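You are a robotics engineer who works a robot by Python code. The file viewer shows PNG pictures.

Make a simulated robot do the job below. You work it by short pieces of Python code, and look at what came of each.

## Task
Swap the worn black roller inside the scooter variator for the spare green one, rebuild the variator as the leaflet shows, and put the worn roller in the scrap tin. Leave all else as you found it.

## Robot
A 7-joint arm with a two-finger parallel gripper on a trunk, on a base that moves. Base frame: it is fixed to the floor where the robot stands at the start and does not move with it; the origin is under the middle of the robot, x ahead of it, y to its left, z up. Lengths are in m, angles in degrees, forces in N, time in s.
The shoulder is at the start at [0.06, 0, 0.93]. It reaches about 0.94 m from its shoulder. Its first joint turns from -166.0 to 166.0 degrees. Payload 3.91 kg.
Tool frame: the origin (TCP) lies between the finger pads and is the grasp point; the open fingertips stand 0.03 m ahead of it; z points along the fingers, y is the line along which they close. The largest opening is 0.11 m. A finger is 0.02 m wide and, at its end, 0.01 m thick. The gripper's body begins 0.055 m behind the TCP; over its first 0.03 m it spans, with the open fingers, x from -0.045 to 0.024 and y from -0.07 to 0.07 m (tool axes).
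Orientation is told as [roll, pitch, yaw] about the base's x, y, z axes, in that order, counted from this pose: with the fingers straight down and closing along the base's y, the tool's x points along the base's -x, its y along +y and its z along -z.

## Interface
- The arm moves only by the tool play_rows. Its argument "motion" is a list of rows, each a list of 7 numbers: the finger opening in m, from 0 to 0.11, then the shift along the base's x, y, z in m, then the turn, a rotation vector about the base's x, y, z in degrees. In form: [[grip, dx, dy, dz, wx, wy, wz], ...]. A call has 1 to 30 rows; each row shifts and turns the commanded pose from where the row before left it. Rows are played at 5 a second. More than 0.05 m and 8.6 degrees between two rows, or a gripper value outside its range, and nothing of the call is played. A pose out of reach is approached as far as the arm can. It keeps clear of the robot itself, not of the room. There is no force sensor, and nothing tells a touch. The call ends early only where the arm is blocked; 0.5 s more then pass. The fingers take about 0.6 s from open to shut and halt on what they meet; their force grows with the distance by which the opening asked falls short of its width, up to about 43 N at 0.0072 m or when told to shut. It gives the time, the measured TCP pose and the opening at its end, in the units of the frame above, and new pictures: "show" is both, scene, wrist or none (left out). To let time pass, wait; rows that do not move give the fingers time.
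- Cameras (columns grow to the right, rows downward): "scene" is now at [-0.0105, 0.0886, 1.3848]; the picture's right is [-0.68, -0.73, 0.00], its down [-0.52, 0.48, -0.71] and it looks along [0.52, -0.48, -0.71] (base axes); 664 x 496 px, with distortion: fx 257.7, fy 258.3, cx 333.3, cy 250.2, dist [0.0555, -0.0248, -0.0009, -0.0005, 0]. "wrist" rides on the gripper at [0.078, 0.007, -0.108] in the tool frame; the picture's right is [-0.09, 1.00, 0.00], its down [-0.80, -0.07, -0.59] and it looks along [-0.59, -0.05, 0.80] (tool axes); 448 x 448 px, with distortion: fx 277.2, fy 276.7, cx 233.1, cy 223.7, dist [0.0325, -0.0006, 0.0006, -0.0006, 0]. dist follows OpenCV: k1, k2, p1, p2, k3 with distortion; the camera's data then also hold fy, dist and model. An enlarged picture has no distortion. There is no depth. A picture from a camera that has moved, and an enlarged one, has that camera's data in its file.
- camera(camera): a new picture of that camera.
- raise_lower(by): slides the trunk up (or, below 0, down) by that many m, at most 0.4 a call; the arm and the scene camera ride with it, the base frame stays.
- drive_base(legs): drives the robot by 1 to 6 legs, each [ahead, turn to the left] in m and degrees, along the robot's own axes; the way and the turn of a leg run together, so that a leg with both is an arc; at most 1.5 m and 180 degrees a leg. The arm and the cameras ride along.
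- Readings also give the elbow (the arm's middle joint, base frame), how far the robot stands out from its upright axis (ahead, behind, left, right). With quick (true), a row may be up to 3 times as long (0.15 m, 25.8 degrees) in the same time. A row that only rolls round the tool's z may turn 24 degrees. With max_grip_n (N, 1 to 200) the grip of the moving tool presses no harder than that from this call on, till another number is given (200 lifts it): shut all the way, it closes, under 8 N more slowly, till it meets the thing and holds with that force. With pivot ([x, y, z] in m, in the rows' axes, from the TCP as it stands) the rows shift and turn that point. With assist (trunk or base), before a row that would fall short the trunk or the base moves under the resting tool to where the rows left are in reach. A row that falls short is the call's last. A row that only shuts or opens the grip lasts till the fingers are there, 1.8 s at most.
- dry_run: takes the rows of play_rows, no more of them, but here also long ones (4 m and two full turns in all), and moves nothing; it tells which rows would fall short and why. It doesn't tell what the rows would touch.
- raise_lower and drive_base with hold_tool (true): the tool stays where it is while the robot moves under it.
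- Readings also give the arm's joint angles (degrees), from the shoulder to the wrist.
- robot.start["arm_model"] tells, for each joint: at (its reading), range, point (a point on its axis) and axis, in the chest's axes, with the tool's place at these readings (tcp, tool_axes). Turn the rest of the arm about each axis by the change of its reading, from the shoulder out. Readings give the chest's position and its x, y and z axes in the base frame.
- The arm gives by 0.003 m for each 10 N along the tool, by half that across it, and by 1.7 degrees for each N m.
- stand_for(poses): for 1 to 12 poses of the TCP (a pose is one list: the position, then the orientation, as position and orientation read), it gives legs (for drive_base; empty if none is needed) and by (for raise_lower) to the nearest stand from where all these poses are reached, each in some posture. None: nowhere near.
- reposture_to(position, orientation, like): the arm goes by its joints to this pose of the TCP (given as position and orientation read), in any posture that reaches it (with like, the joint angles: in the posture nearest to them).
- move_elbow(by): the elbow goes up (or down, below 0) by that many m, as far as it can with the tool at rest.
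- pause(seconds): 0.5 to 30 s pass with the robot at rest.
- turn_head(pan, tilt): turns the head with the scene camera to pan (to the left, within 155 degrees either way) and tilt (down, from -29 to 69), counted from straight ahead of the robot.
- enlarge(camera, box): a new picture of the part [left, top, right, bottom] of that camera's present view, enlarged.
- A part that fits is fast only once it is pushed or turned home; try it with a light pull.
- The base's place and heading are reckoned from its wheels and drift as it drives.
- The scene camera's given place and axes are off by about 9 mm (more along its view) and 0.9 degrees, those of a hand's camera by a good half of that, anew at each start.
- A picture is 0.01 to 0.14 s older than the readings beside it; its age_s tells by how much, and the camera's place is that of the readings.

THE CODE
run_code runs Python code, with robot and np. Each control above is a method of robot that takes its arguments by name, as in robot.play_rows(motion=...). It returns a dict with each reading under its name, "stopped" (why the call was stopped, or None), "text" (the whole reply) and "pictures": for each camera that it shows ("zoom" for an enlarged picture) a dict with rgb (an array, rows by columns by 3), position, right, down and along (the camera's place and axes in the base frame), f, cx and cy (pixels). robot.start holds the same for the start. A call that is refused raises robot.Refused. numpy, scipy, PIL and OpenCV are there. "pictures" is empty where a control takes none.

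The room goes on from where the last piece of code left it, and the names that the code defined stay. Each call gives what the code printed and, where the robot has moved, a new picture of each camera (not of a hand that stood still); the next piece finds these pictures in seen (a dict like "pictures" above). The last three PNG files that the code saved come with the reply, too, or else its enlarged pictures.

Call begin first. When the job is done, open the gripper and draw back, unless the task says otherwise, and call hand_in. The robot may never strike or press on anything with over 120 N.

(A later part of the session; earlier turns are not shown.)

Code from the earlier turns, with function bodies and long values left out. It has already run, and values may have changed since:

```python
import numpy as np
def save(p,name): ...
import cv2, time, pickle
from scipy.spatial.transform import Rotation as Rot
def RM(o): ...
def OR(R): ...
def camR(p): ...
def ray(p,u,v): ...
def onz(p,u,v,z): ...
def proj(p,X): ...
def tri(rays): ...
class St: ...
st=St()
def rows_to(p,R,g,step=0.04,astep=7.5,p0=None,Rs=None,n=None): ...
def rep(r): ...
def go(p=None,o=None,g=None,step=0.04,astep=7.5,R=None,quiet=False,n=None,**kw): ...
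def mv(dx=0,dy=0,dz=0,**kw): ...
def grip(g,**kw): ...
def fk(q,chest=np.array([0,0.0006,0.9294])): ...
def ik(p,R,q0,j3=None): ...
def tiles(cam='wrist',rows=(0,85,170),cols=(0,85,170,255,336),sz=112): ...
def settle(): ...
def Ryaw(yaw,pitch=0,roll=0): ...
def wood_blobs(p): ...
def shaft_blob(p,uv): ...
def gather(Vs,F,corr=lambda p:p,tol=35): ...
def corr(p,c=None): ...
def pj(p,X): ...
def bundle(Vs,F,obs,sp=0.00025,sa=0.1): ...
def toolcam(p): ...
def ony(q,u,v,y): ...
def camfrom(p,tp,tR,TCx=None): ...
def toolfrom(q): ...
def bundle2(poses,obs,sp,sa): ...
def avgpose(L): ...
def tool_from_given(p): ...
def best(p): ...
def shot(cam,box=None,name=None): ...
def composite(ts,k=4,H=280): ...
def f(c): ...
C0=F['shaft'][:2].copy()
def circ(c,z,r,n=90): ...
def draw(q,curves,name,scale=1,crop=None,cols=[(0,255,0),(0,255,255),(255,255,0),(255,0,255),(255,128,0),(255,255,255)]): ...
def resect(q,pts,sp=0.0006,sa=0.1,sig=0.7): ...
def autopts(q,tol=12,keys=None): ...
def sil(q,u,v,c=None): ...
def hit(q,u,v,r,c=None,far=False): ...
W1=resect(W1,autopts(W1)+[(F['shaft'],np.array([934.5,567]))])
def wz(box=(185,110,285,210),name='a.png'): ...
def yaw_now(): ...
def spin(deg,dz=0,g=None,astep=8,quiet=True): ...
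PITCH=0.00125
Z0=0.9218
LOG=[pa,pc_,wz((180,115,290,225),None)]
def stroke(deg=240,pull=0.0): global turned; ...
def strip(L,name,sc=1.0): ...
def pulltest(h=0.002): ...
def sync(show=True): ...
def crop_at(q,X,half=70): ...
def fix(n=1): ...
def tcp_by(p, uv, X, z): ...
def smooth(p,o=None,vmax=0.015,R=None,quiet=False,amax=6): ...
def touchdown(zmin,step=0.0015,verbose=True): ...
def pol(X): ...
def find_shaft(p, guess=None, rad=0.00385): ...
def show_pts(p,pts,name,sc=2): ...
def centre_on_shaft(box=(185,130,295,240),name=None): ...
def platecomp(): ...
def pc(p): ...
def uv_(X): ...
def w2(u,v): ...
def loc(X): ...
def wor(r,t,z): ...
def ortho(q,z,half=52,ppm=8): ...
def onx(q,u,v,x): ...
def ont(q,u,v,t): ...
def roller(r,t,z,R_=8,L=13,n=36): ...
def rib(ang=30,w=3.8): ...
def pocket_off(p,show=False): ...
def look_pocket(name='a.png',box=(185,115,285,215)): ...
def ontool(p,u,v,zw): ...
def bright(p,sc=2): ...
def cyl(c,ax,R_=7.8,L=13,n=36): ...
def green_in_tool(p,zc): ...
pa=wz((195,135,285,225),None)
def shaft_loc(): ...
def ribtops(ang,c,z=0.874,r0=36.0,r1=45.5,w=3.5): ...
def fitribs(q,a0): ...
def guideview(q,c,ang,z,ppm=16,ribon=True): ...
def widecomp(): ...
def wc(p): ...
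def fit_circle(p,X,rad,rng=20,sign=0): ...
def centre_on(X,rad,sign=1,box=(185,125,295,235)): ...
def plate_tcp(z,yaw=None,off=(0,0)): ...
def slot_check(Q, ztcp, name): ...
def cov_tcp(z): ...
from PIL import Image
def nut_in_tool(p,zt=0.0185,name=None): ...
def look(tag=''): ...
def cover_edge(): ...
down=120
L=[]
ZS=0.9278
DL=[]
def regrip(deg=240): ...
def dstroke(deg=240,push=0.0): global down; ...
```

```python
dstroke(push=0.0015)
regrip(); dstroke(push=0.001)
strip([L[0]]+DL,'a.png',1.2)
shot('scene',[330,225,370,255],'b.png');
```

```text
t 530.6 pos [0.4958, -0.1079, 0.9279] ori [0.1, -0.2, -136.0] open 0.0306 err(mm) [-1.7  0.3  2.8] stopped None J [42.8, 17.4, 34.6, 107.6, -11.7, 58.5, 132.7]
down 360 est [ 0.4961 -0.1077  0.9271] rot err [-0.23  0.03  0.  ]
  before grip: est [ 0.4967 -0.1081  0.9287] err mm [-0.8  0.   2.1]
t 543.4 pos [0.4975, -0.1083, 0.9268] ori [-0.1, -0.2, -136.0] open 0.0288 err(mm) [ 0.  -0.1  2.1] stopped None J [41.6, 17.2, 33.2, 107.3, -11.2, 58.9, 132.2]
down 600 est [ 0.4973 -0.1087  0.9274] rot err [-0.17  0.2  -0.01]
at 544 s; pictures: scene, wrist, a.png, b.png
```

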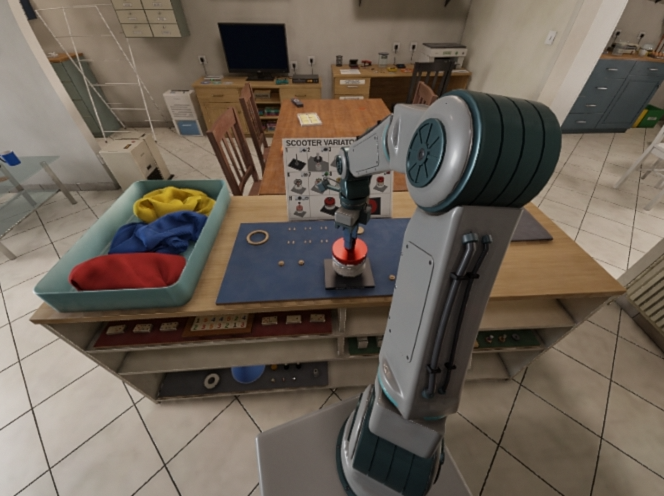

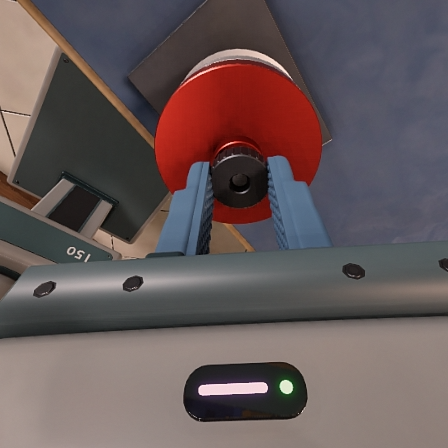

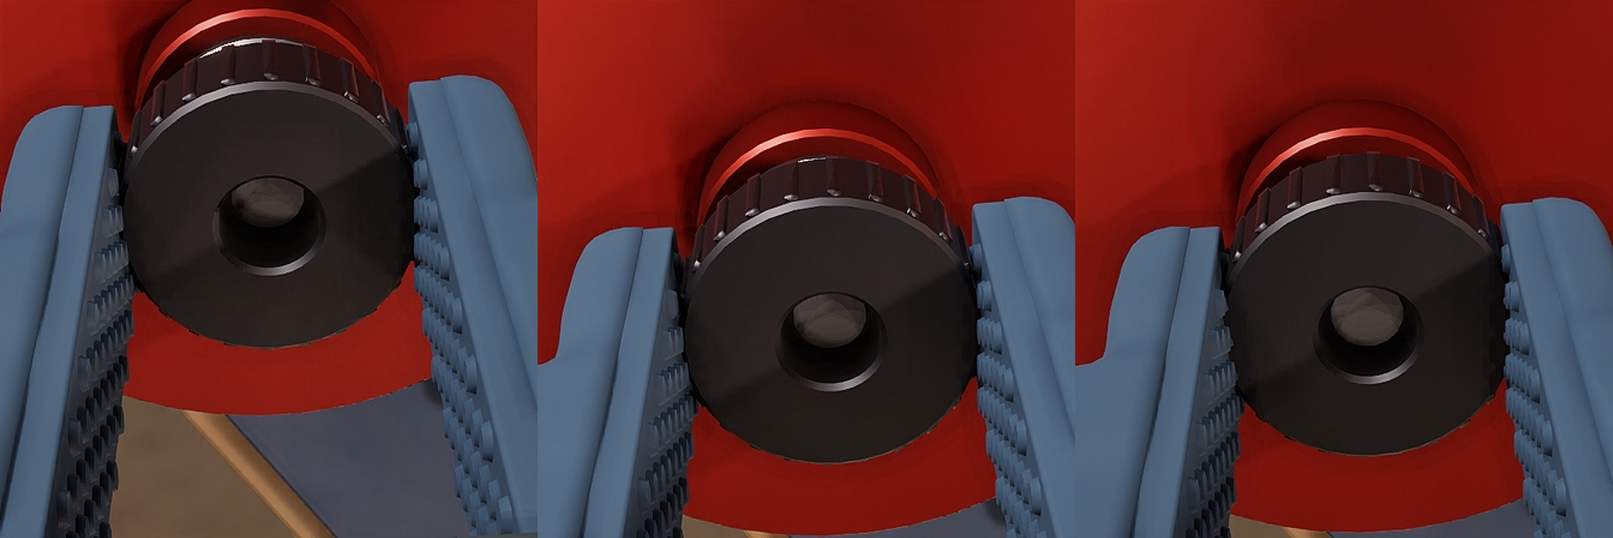

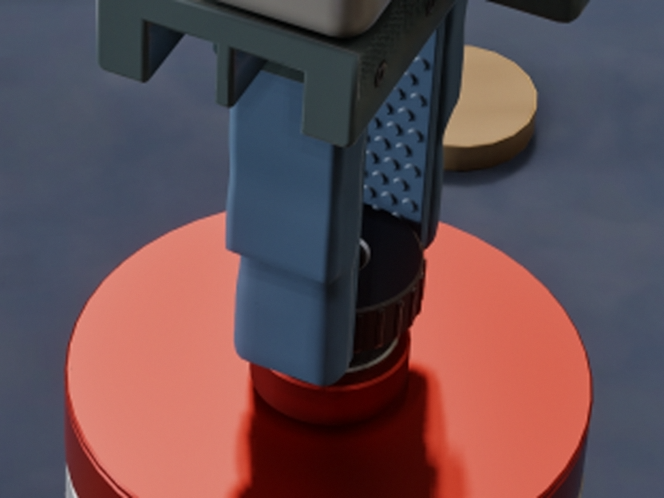

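```python
def regrip(deg=240):
    z=max(ZS-down/360*PITCH,0.9222)
    grip(0.045,quiet=True,max_grip_n=45)
    spin(deg,astep=20)
    tp,_=sync(False)
    if abs(tp[2]-st.p[2])>0.001: st.p[2]=tp[2]
    go([C0[0],C0[1],z],quiet=True)
    tp,_=sync(False); print('  before grip: est',tp,'err mm',((tp-st.p)*1000).round(1))
    return tp
for i in range(3):
    regrip(); dstroke()
strip(DL[-3:],'a.png',1.2)
shot('scene',[330,225,370,255],'b.png');
```

```text
before grip: est [ 0.4962 -0.1073  0.9259] err mm [-1.3  0.9  0.2]
t 556.6 pos [0.4975, -0.1082, 0.9244] ori [0.1, -0.2, -136.3] open 0.0306 err(mm) [ 0.  -0.  -0.5] stopped None J [41.0, 17.3, 32.5, 107.6, -11.1, 58.2, 132.5]
down 840 est [ 0.4976 -0.108   0.9242] rot err [-0.25  0.11 -0.31]
  before grip: est [ 0.4969 -0.1084  0.9241] err mm [-0.6 -0.3 -0.8]
t 569.5 pos [0.4965, -0.1091, 0.9237] ori [0.0, -0.2, -136.3] open 0.0306 err(mm) [-1.  -0.9 -0.3] stopped None J [39.5, 17.2, 30.6, 107.7, -10.4, 57.9, 131.8]
down 1080 est [ 0.4969 -0.1083  0.9235] rot err [-0.09  0.2  -0.29]
  before grip: est [ 0.4958 -0.1076  0.9244] err mm [-1.7  0.5  0.4]
t 582.1 pos [0.4979, -0.108, 0.9239] ori [-0.1, -0.1, -136.1] open 0.0288 err(mm) [0.4 0.2 0.7] stopped None J [40.4, 17.2, 31.6, 107.7, -10.6, 58.2, 131.8]
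down 1320 est [ 0.4978 -0.108   0.9239] rot err [-0.    0.12 -0.19]
at 583 s; pictures: scene, wrist, a.png, b.png
```

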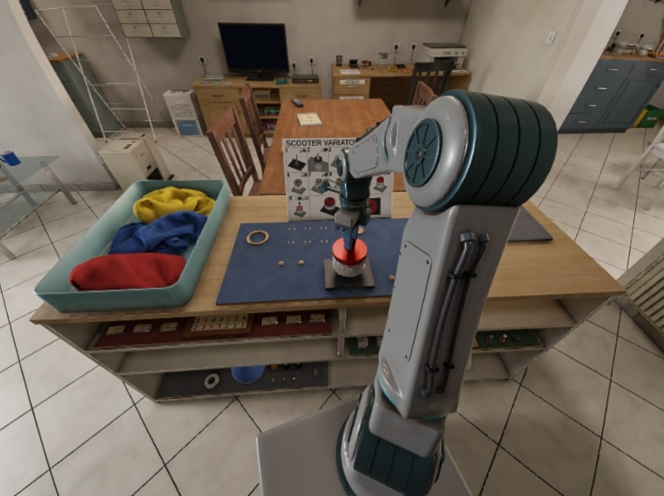

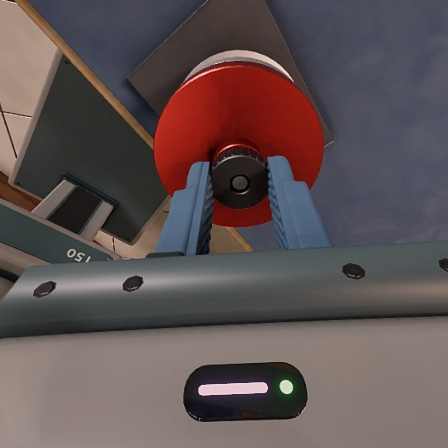

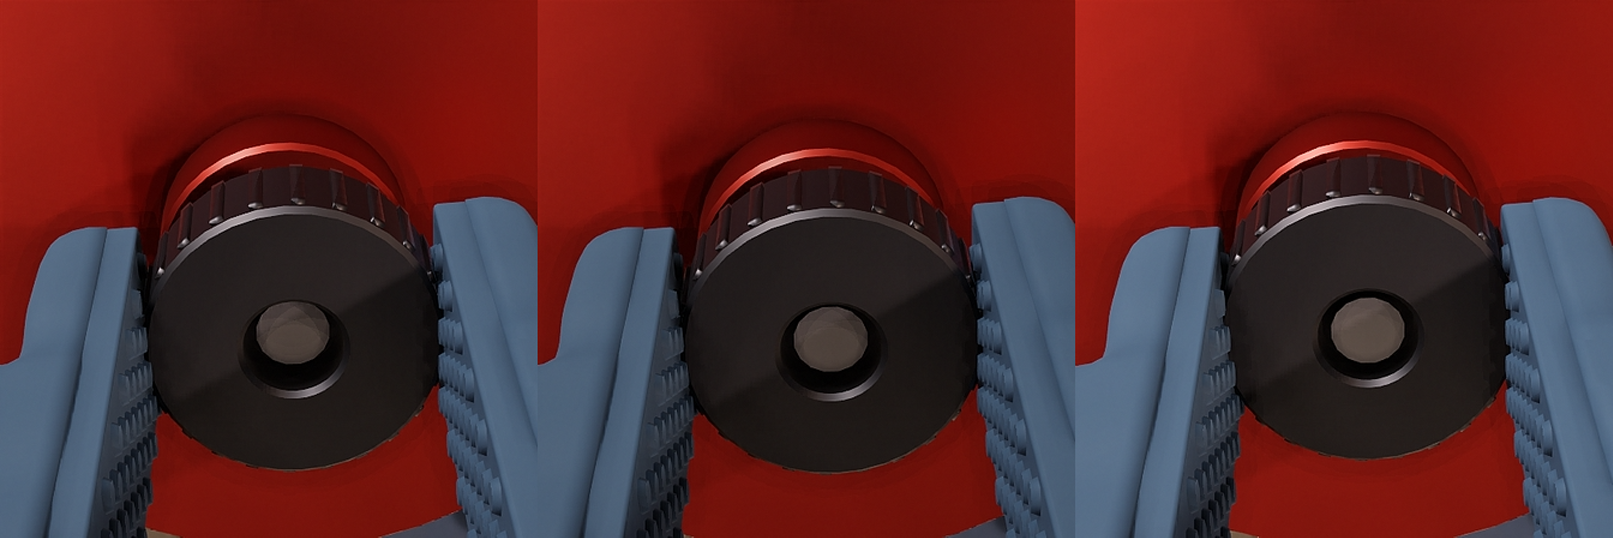

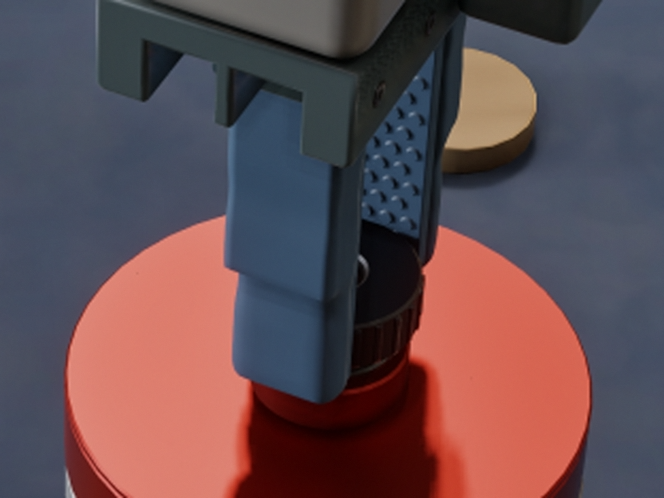

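```python
ST0=shot('scene',[315,230,385,295],'b.png')
regrip()
grip(0.0,quiet=True); settle()
S=[wz((200,135,280,215),None)]
def yawerr():
    tp,tR=sync(False); return Rot.from_matrix(tR@st.R.T).as_rotvec(degrees=True),tp
e0,_=yawerr(); print('start',e0.round(2),st.r['opening'])
for i in range(8):
    spin(-30,-30/360*PITCH,astep=6); down+=30
    e,tp=yawerr(); S.append(wz((200,135,280,215),None)); print(down,'rot err',e.round(2),'est',tp,'open',st.r['opening'])
    if e[2]-e0[2]>0.8: break
def grid(L,name,nc=3,sc=1.0):
    ims=[p['rgb'].astype(np.uint8) for p in L]
    while len(ims)%nc: ims.append(np.zeros_like(ims[0]))
    im=np.vstack([np.hstack(ims[i:i+nc]) for i in range(0,len(ims),nc)])
    Image.fromarray(cv2.resize(im,None,fx=sc,fy=sc,interpolation=cv2.INTER_CUBIC)).save(name)
grid(S,'a.png',3,0.9)
```

```text
before grip: est [ 0.4973 -0.1079  0.9217] err mm [-0.2  0.2 -1.5]
start [ 0.15 -0.08 -0.01] 0.0304
1350 rot err [ 0.37 -0.07  0.11] est [ 0.4973 -0.1077  0.9218] open 0.0304
1380 rot err [ 0.3  -0.36  0.17] est [ 0.4974 -0.1088  0.9219] open 0.0303
1410 rot err [-0.15 -0.21  0.12] est [ 0.4974 -0.1082  0.9214] open 0.0291
1440 rot err [-0.27 -0.17  0.1 ] est [ 0.4974 -0.1078  0.9214] open 0.0291
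1470 rot err [-0.27  0.14  0.07] est [ 0.4975 -0.1084  0.9218] open 0.0291
1500 rot err [-0.14  0.13  0.2 ] est [ 0.4971 -0.1082  0.9218] open 0.029
1530 rot err [-0.05  0.09  1.14] est [ 0.4969 -0.107   0.921 ] open 0.0293
at 603 s; pictures: scene, wrist, b.png, a.png
```

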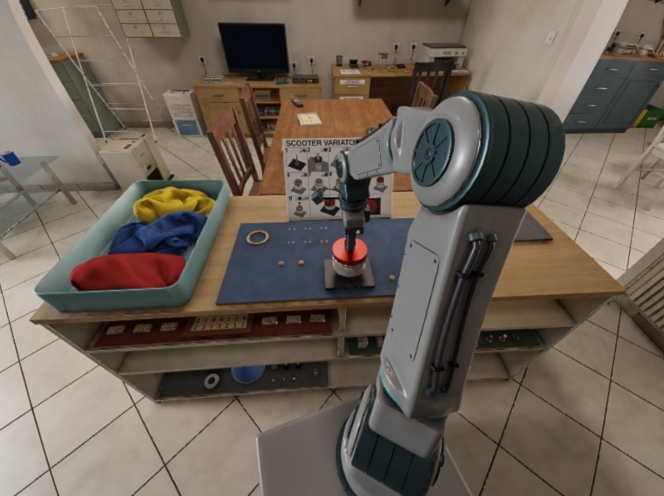

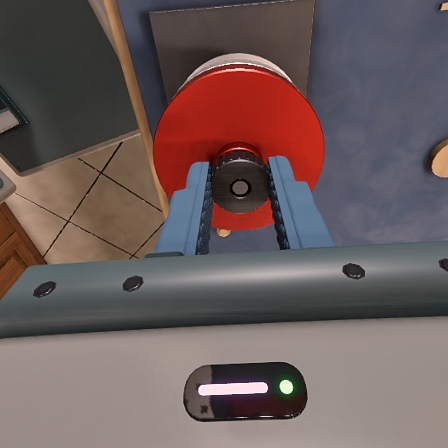

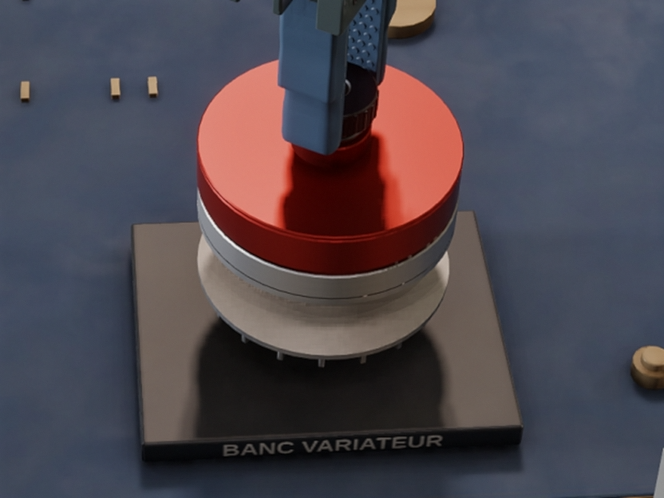

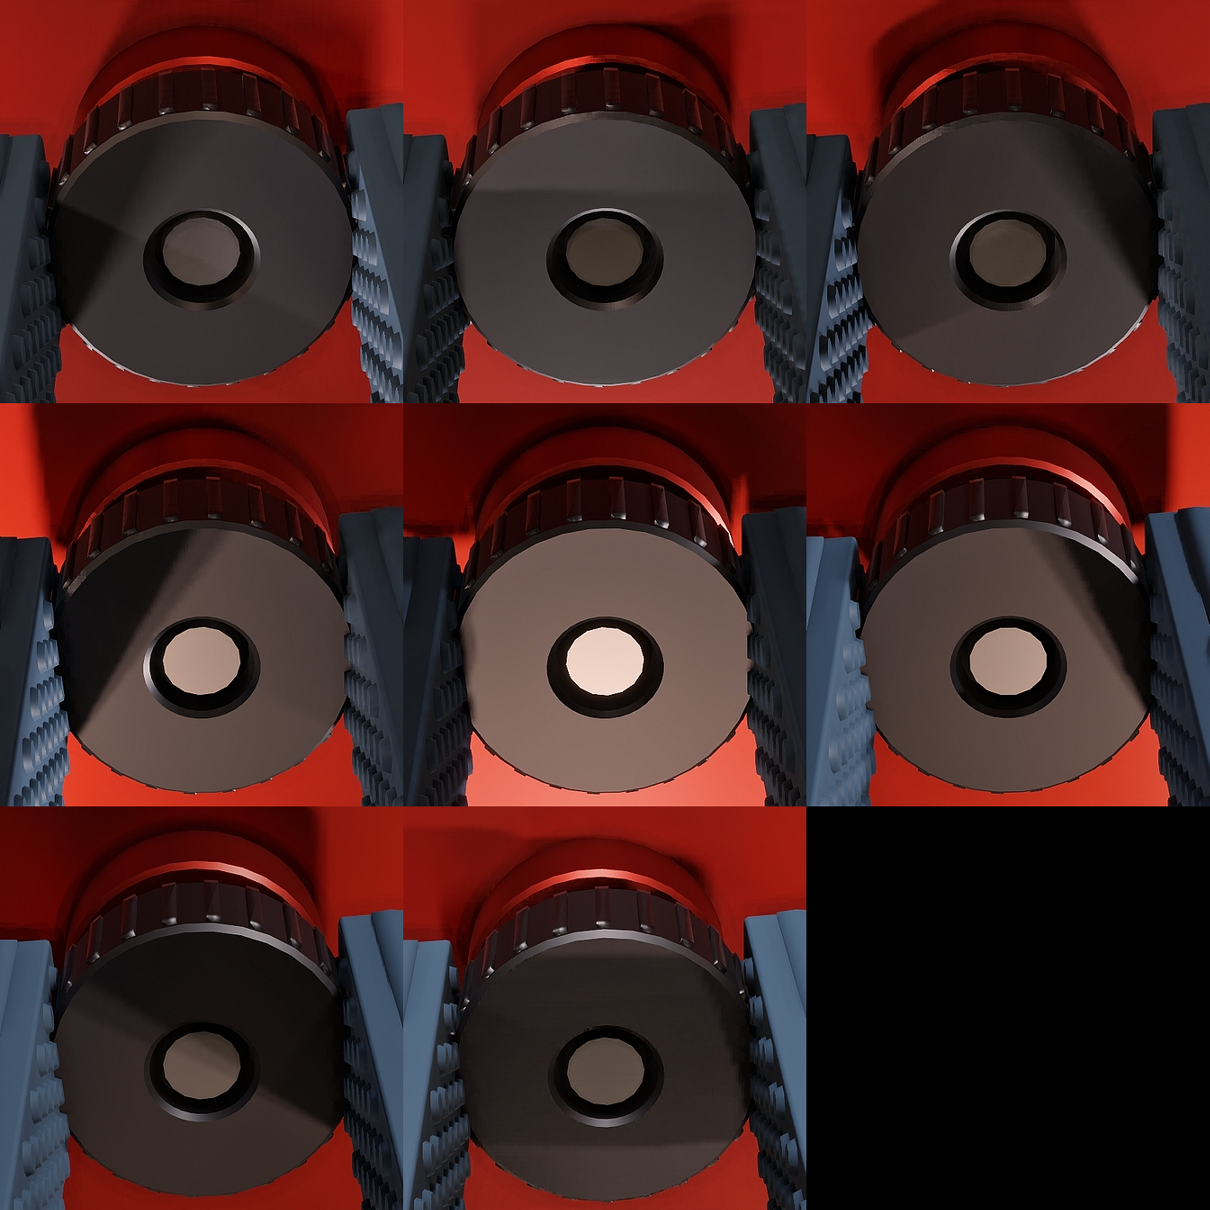

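```python
S2=[S[-2],S[-1]]
for i in range(4):
    spin(-5,0,astep=2.5); down+=5
    e,tp=yawerr(); S2.append(wz((200,135,280,215),None)); print(down,'rot err',e.round(2),'est',tp,'open',st.r['opening'],'ori',st.r['orientation'])
    if e[2]>2.5: break
grid(S2,'a.png',3,1.1)
ST1=shot('scene',[315,230,385,295],'b.png')
```

```text
1535 rot err [-0.16 -0.4   1.14] est [ 0.4967 -0.1073  0.9219] open 0.0302 ori [0.5, 0.0, -109.9]
1540 rot err [ 0.04 -0.21  0.98] est [ 0.4966 -0.1078  0.9214] open 0.0305 ori [0.2, 0.1, -115.1]
1545 rot err [-0.03 -0.26  0.76] est [ 0.4966 -0.1087  0.9219] open 0.0309 ori [0.2, 0.1, -120.2]
1550 rot err [ 0.08 -0.15  0.69] est [ 0.4974 -0.109   0.9219] open 0.031 ori [0.1, 0.2, -125.4]
at 607 s; pictures: scene, wrist, a.png, b.png
```

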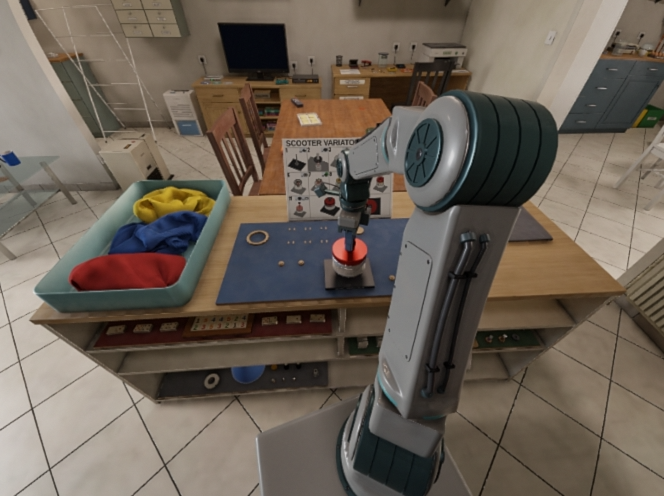

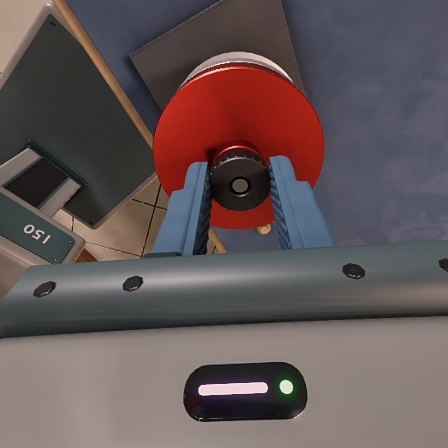

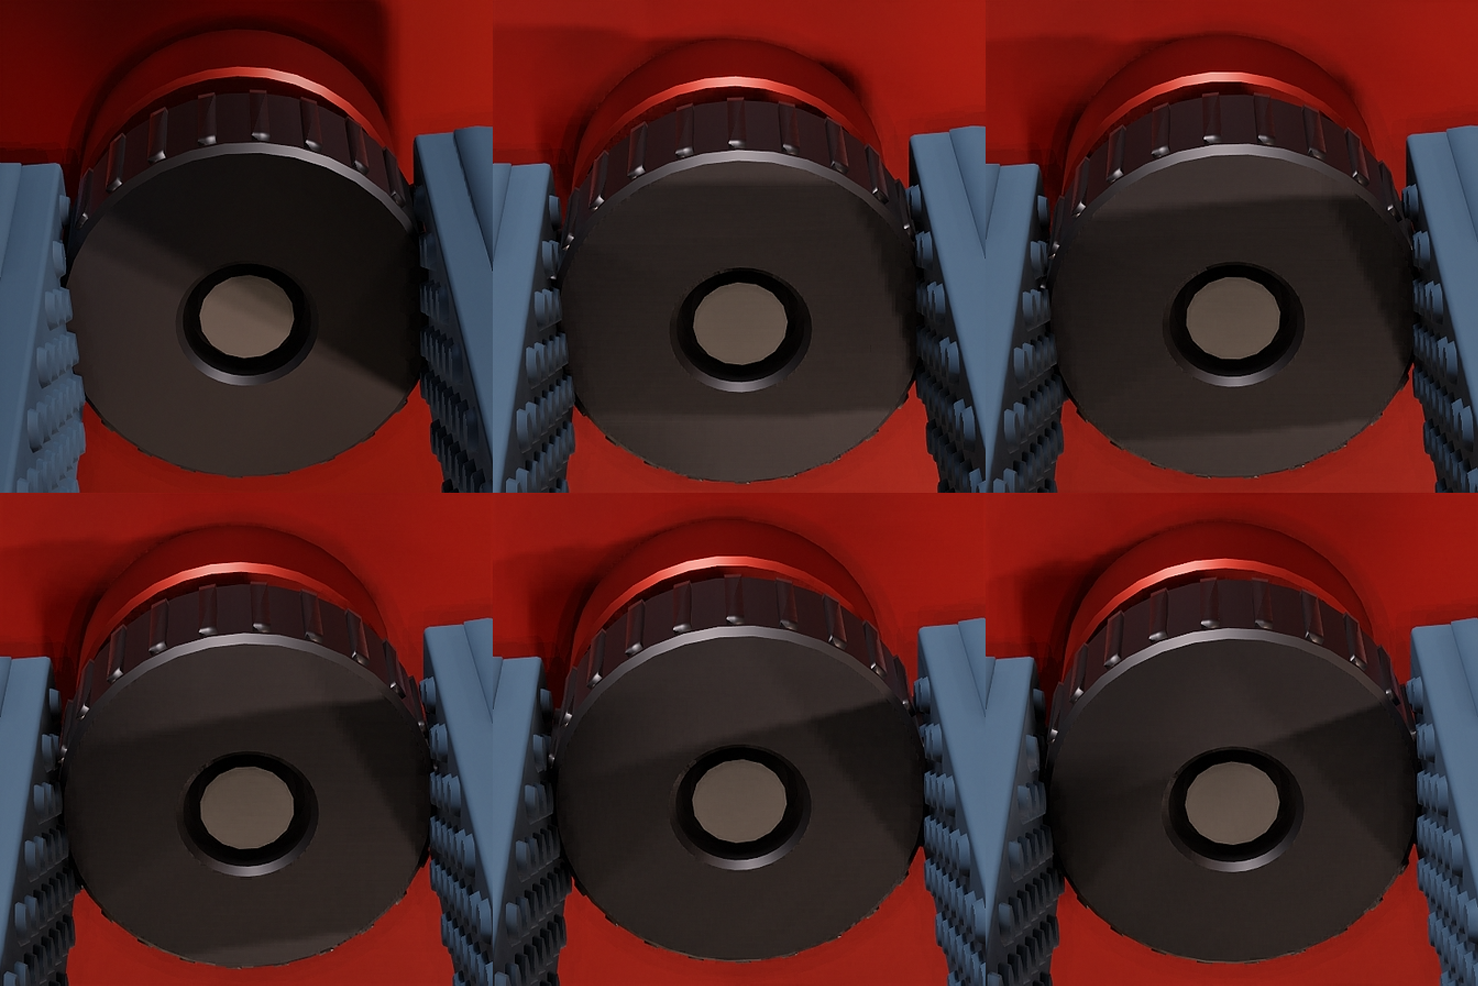

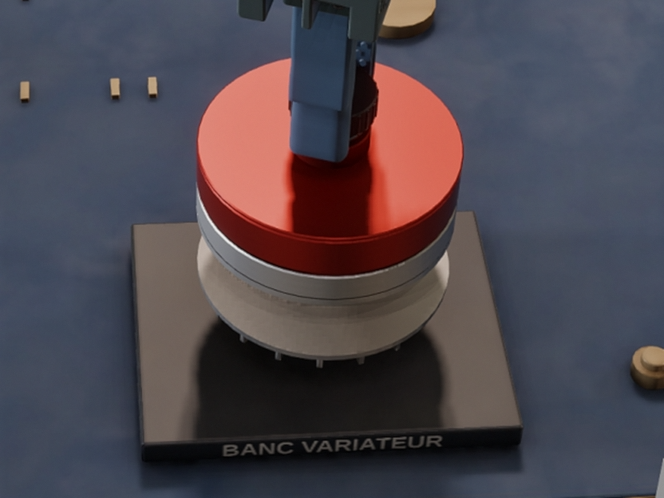

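```python
grip(0.045,quiet=True)
spin(110,astep=20)
tp,_=sync(); st.p=tp.copy()
go([C0[0],C0[1],Z0],[0,0,-16]); sync()
pf=wz((180,115,290,225),None)
print(type(pa), pa['cp'], Rot.from_matrix(pa['cR']).as_euler('xyz',degrees=True).round(1), LOG[0]['cp'], W1['cp'], W1['f'], W1['rgb'].shape, W1.get('cx'), W1.get('cy'))
strip([pa,LOG[0],pf],'a.png',1.2)
save(W1,'b.png')
```

```text
sync: est-cmd mm [-1.1  0.1 -0.1] rot [ 0.04 -0.18 -0.08] est [ 0.4964 -0.108   0.9223]
t 611.1 pos [0.4965, -0.1085, 0.9216] ori [0.1, -0.1, -16.2] open 0.045 err(mm) [-1.  -0.3 -0.2] stopped None J [59.2, 23.9, 56.8, 107.8, -22.9, 60.5, 23.0]
sync: est-cmd mm [-0.8  0.1 -0.2] rot [ 0.08 -0.13 -0.19] est [ 0.4967 -0.108   0.9216]
<class 'dict'> [0.7    0.0268 0.8026] [-180.     0.  -105.7] [ 0.4975 -0.1082  0.9218] [ 0.475 -0.1    0.955] 1108.8 (1120, 1792, 3) 932.4 894.8
at 612 s; pictures: scene, wrist, a.png, b.png
```

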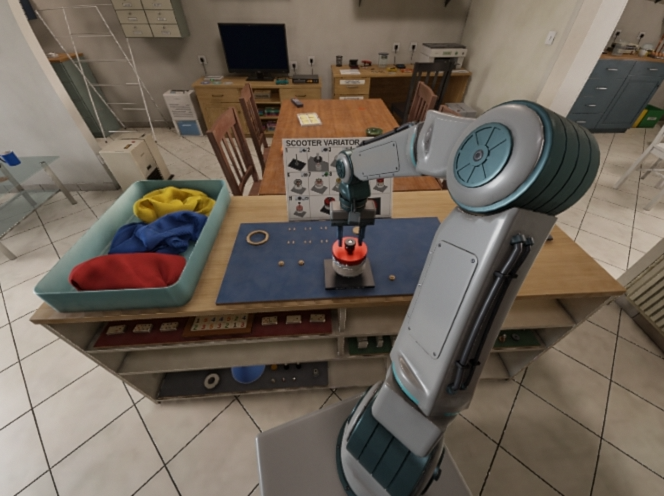

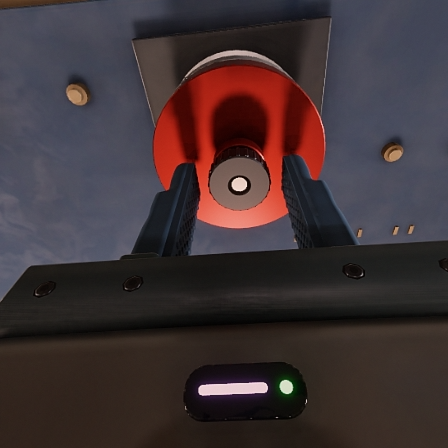

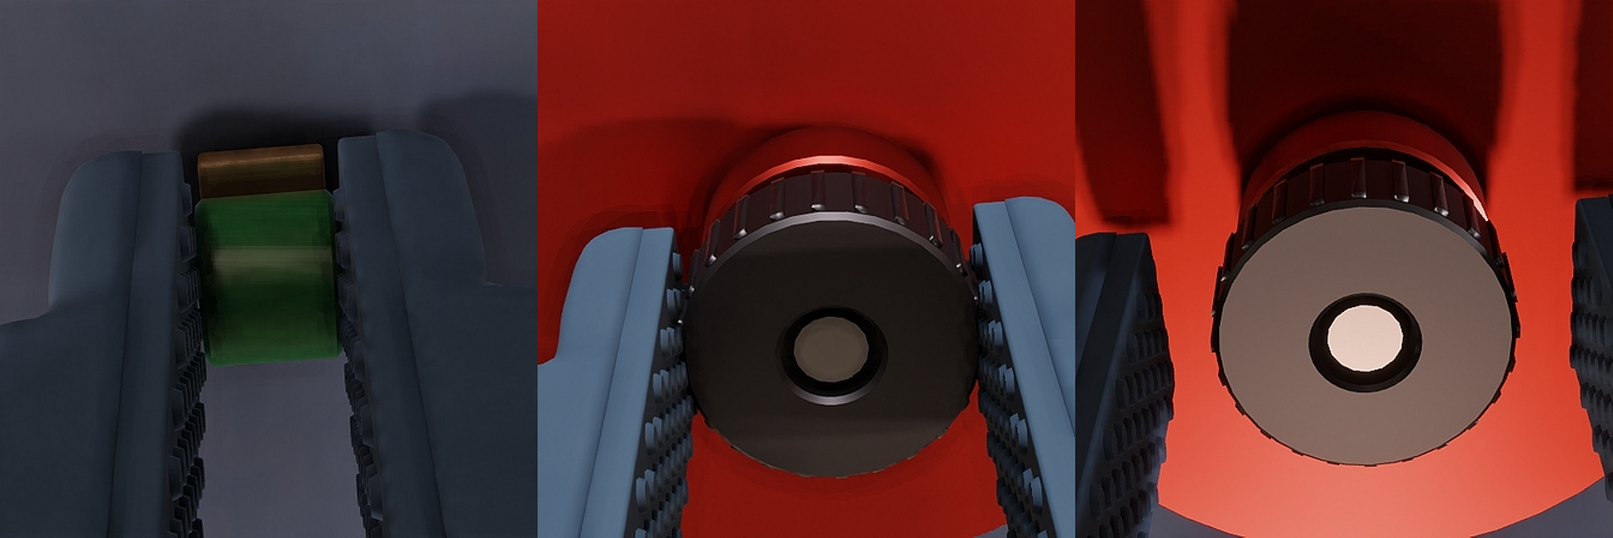

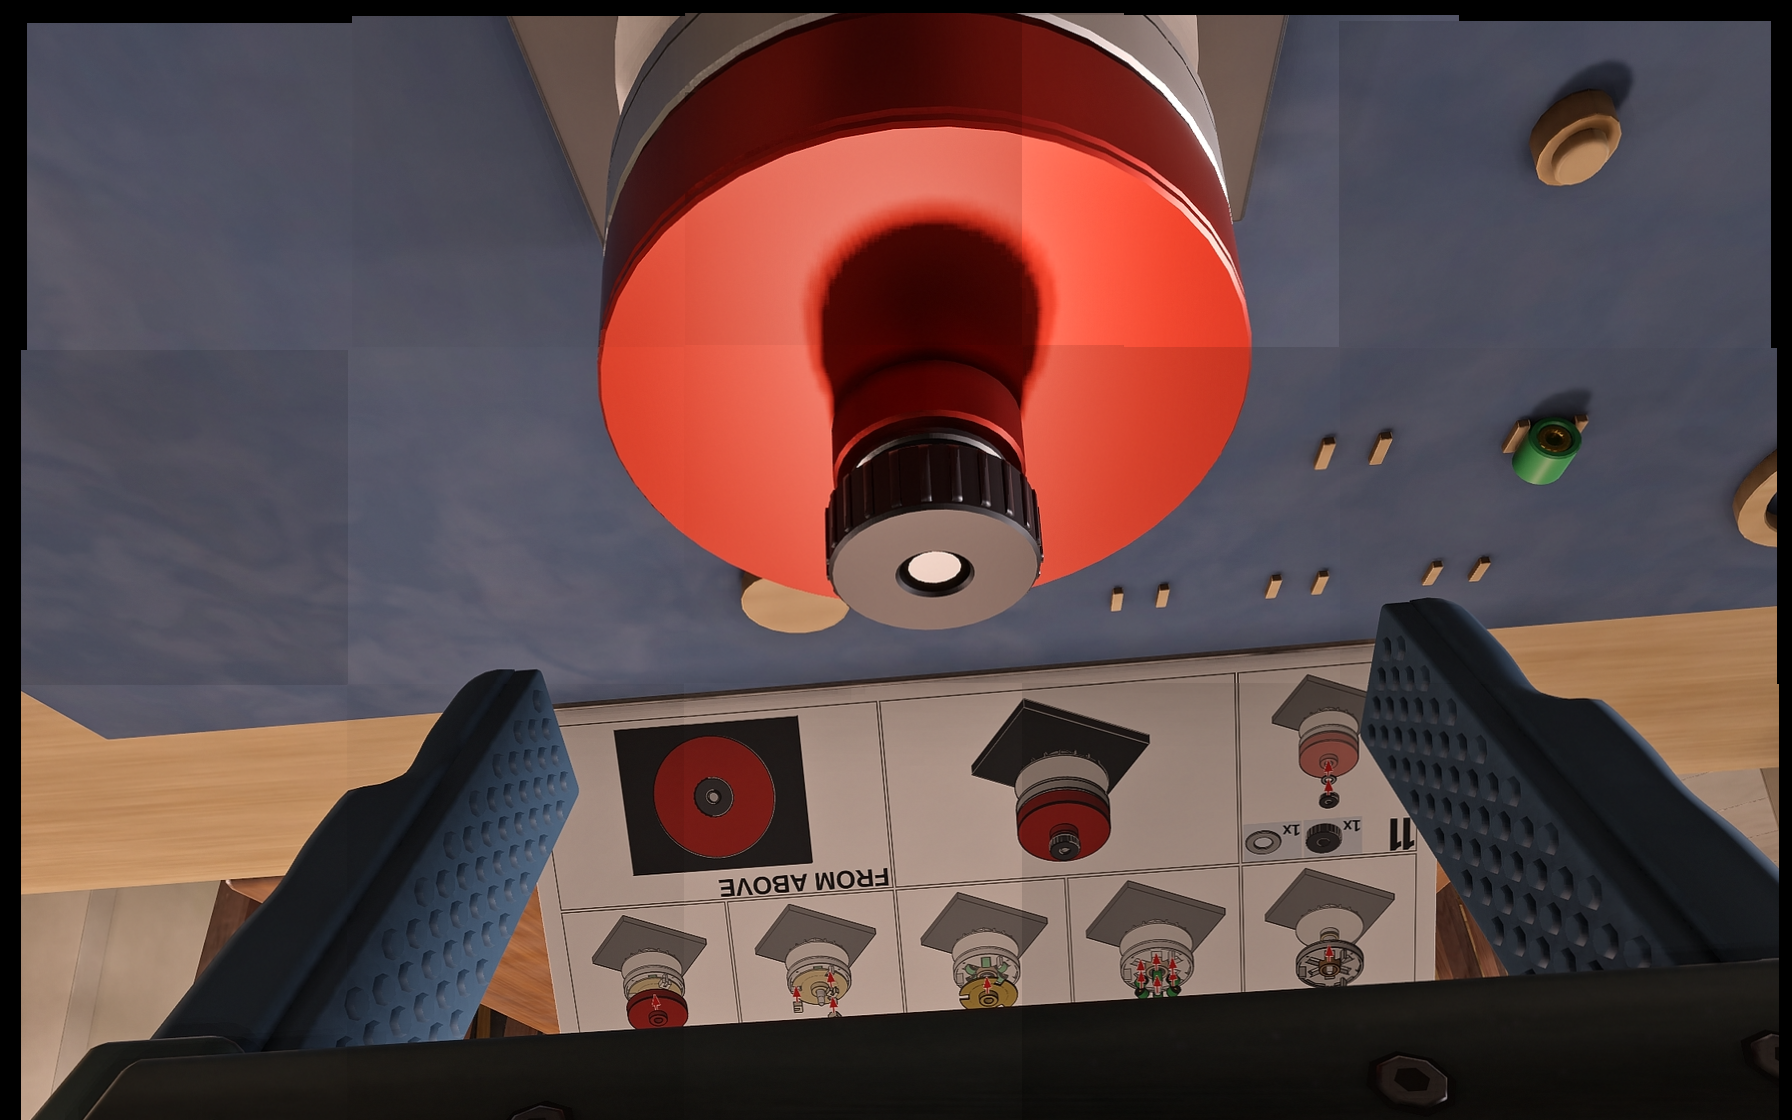

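```python
go([C0[0],C0[1],0.9228],quiet=True)
grip(0.0,max_grip_n=45,quiet=True); settle()
S3=[wz((200,135,280,215),None)]
e,_=yawerr(); print('start',e.round(2))
for i in range(2):
    spin(-5,0,astep=2.5); e,tp=yawerr(); S3.append(wz((200,135,280,215),None)); print('rot err',e.round(2),'open',st.r['opening'])
pulltest(0.002)
mv(dz=-0.002,quiet=True)
grip(0.06,quiet=True); settle()
grid(S3,'a.png',3,1.1)
st.p=sync()[0]
go([C0[0],C0[1],0.975],[0,0,-16])
```

```text
start [-0.01 -0.11 -0.  ]
rot err [-0.28 -0.08  1.34] open 0.0301
rot err [-0.33  0.02  1.1 ] open 0.0308
pull: edge 46.76 -> 46.79  (0.03) open 0.0308
sync: est-cmd mm [ 0.1  0.2 -0.4] rot [ 0.11 -0.22  0.01] est [ 0.4976 -0.1079  0.9224]
t 619.7 pos [0.4965, -0.1071, 0.9752] ori [0.1, -0.3, -15.7] open 0.0596 err(mm) [-1.   1.1  0.2] stopped None J [61.9, 19.9, 59.3, 103.1, -18.3, 67.2, 18.9]
at 620 s; pictures: scene, wrist, a.png
```

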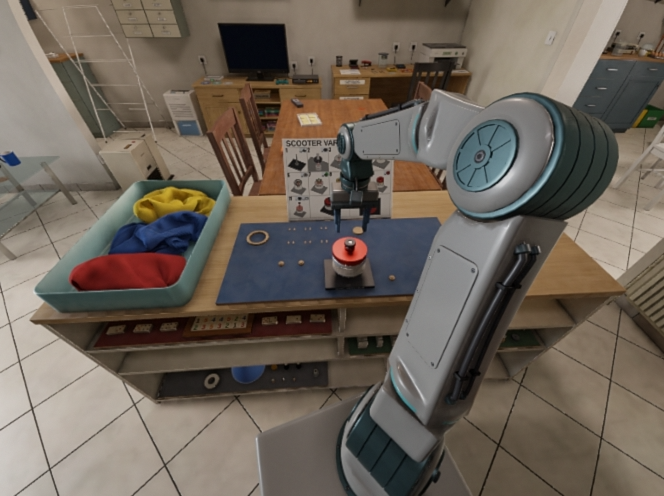

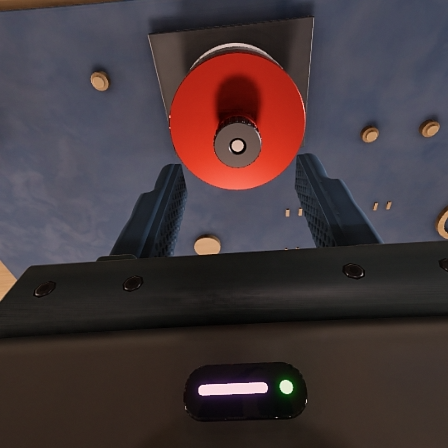

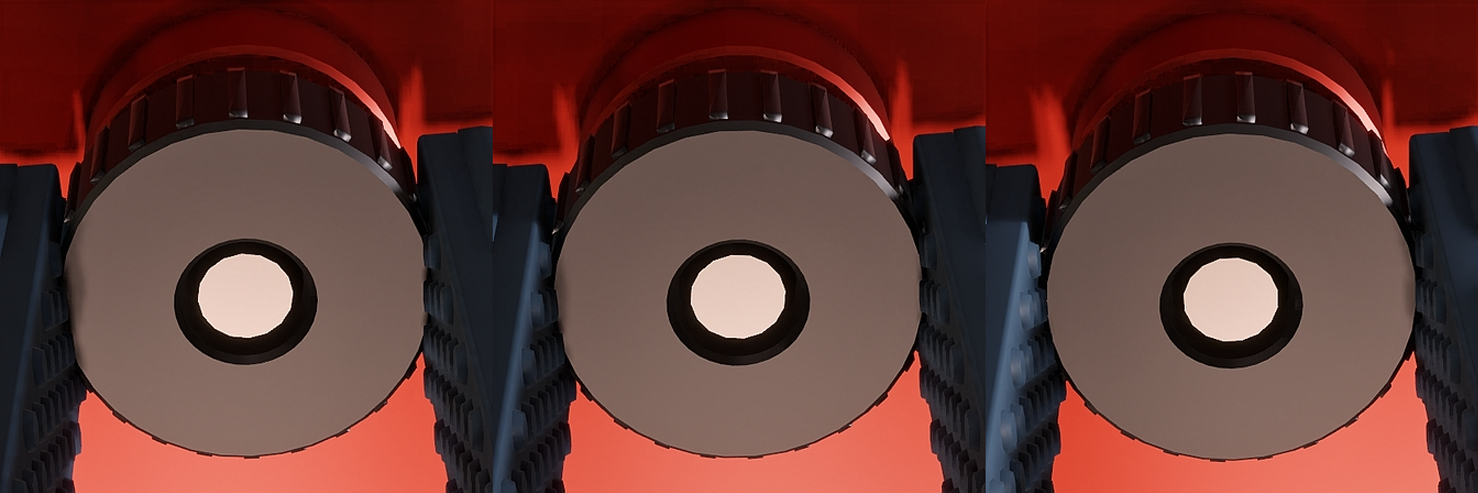

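```python
grip(0.11,max_grip_n=200,quiet=True)
go([0.475,-0.10,0.975],[0,-35,-16],quiet=True); smooth([0.475,-0.10,0.955],vmax=0.01); sync()
W9=best(composite(tiles()))
a=W1['rgb'][0:680,560:1290]; b=W9['rgb'][0:680,560:1290]
Image.fromarray(np.hstack([a,b]).astype(np.uint8)).save('a.png')
```

```text
t 622.9 pos [0.4758, -0.1001, 0.956] ori [-0.2, -35.3, -16.0] open 0.1096 err(mm) [ 0.8 -0.1  1. ] stopped None J [74.9, -7.7, 58.3, 132.4, 20.2, 17.3, -16.4]
sync: est-cmd mm [1.4 0.1 0.9] rot [-0.11 -0.26  0.01] est [ 0.4764 -0.0999  0.9559]
at 623 s; pictures: scene, wrist, a.png
```

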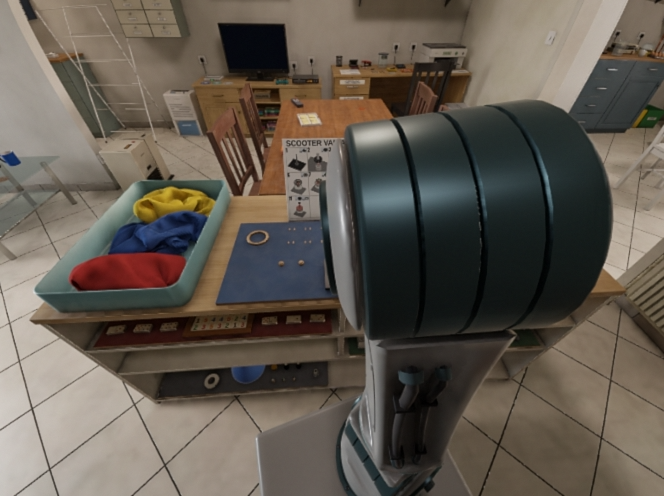

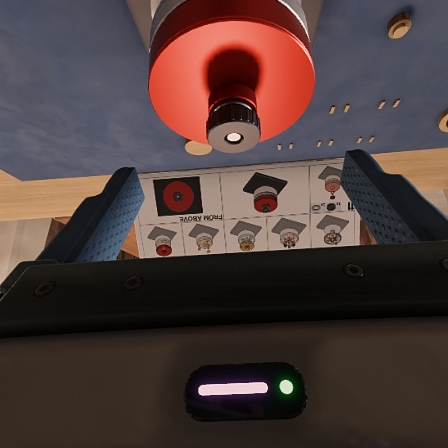

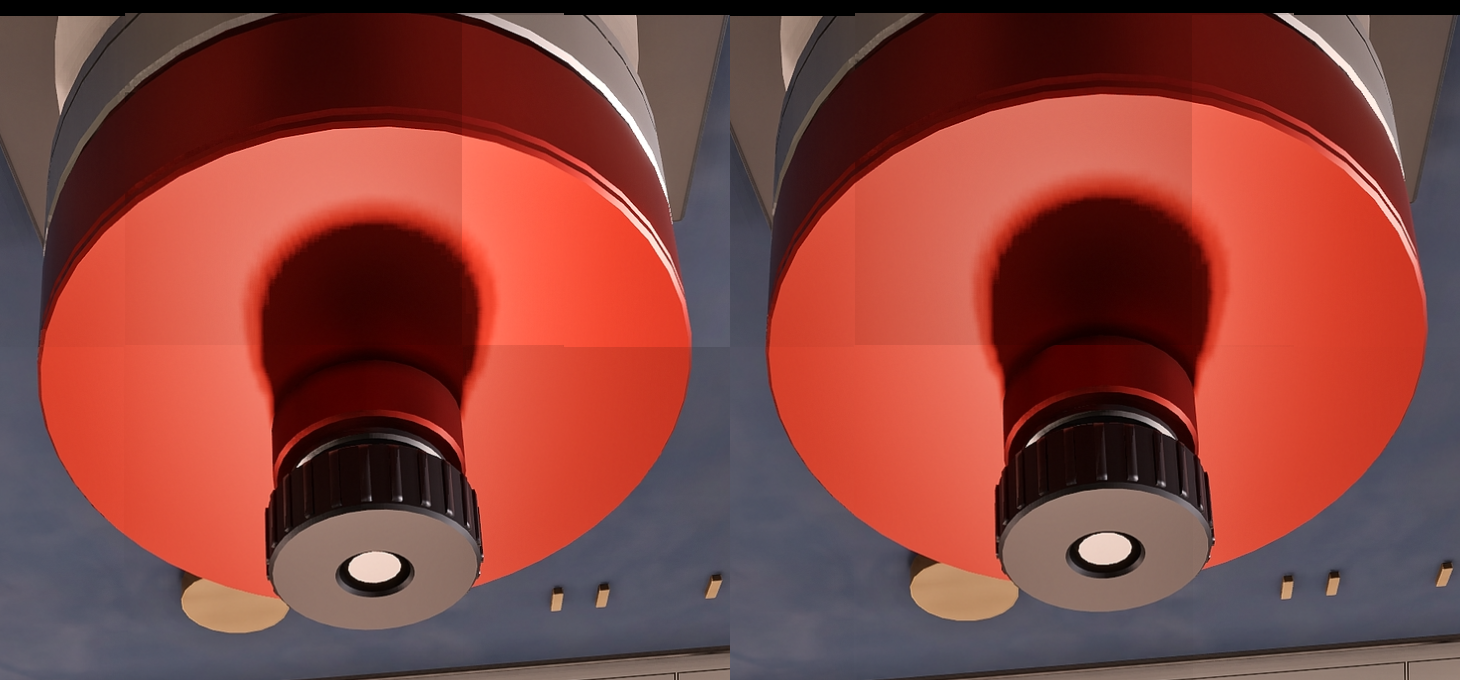

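```python
print(robot.start['position'],robot.start['orientation'],robot.start['joint angles'])
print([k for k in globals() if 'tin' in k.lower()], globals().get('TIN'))
go([0.475,-0.10,1.03],quiet=True)
go([0.49,-0.12,1.06],[0,0,-16])
go([0.48,-0.33,1.06],[0,0,-16]); settle()
shot('wrist',None,'a.png');
Image.fromarray(robot.start['pictures']['scene']['rgb']).resize((1328,992),Image.BICUBIC).save('b.png')
```

```text
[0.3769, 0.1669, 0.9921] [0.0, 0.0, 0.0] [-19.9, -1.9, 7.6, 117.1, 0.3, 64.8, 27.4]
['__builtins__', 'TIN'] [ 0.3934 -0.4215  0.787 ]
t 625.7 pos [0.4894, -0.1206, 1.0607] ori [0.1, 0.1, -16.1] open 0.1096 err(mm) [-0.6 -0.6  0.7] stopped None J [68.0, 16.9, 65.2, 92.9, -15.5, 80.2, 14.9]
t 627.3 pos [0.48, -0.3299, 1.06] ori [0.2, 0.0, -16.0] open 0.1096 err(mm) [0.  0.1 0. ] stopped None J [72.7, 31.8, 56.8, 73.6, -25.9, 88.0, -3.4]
at 628 s; pictures: scene, wrist, a.png, b.png
```

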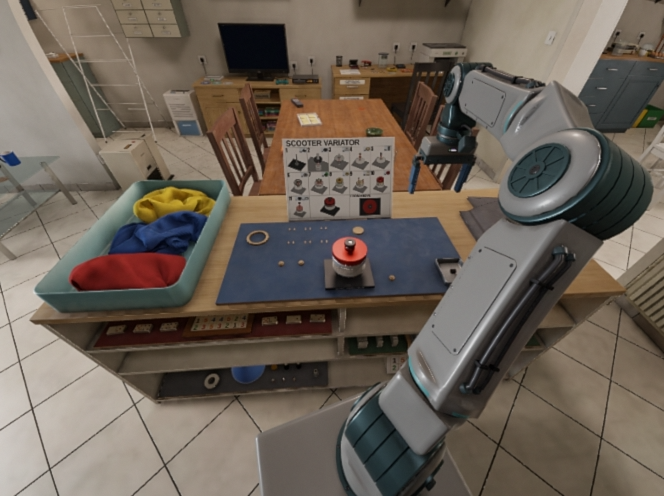

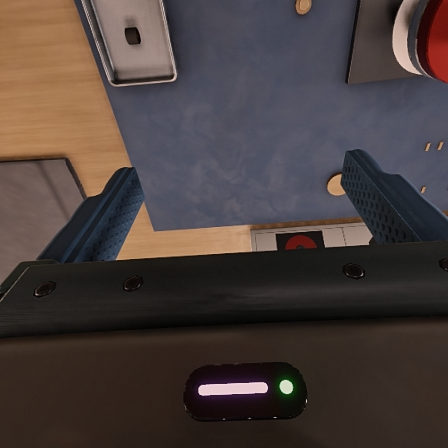

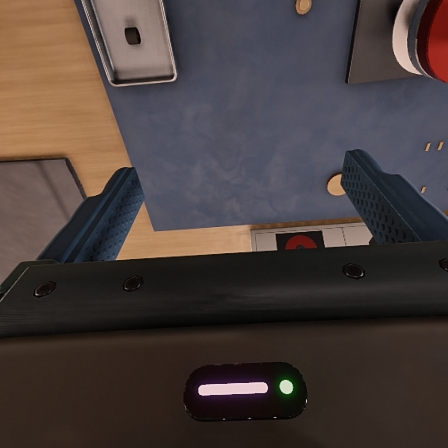

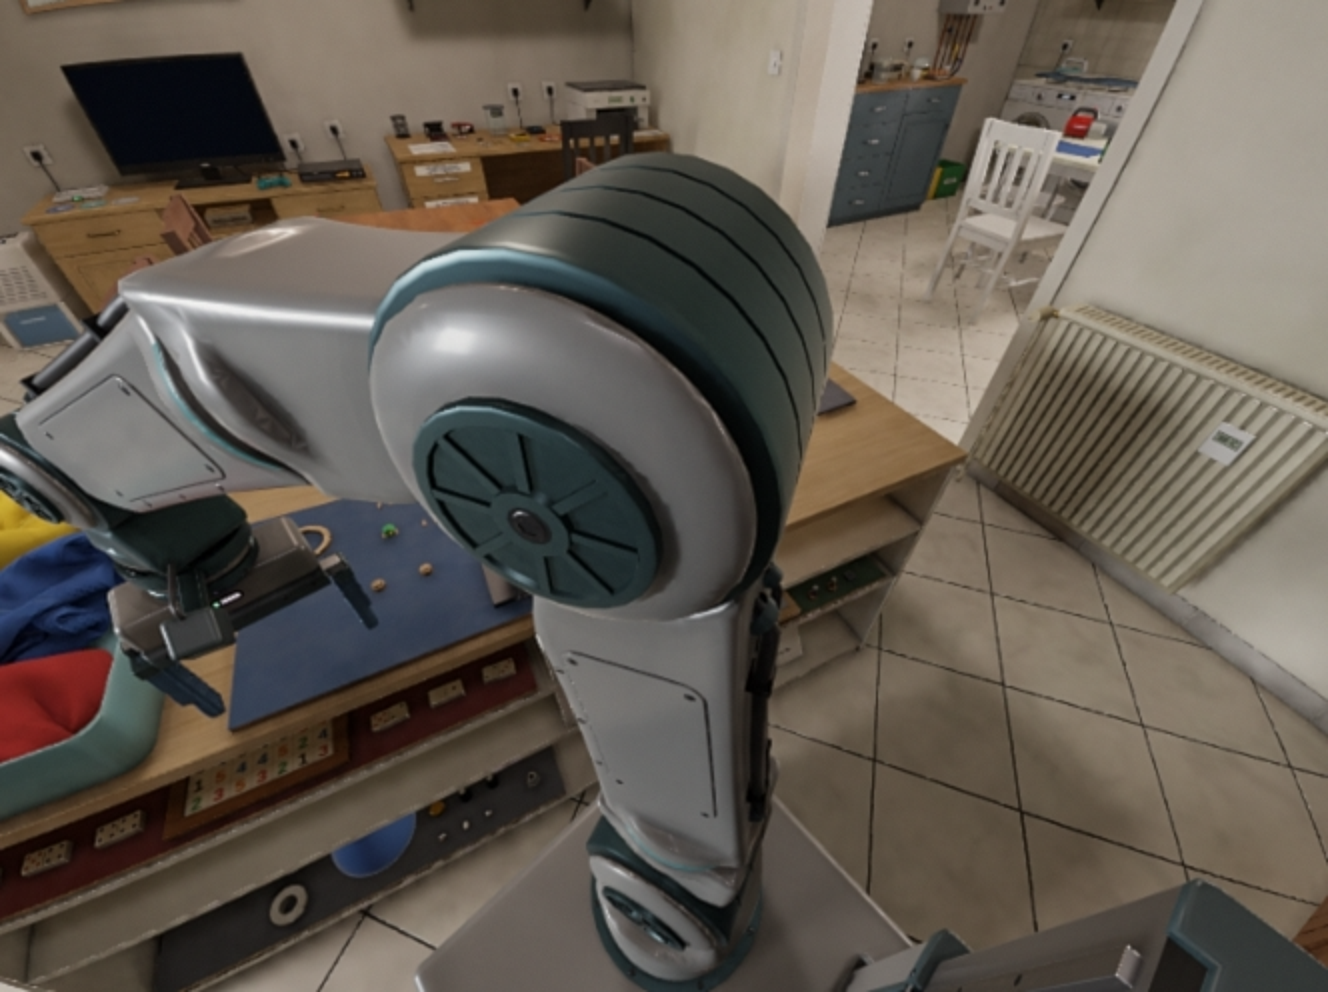

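```python
shot('wrist',[80,0,190,110],'a.png')
shot('scene',[275,130,405,230],'c.png')
go([0.40,-0.33,1.08],[0,0,-16]); settle()
shot('scene',[305,222,395,297],'b.png');
```

```text
t 628.9 pos [0.3997, -0.3295, 1.0791] ori [0.1, -0.1, -15.9] open 0.1096 err(mm) [-0.3  0.5 -0.9] stopped None J [90.2, 21.8, 63.0, 84.4, -19.2, 85.5, -11.6]
at 629 s; pictures: scene, wrist, a.png, c.png, b.png
```

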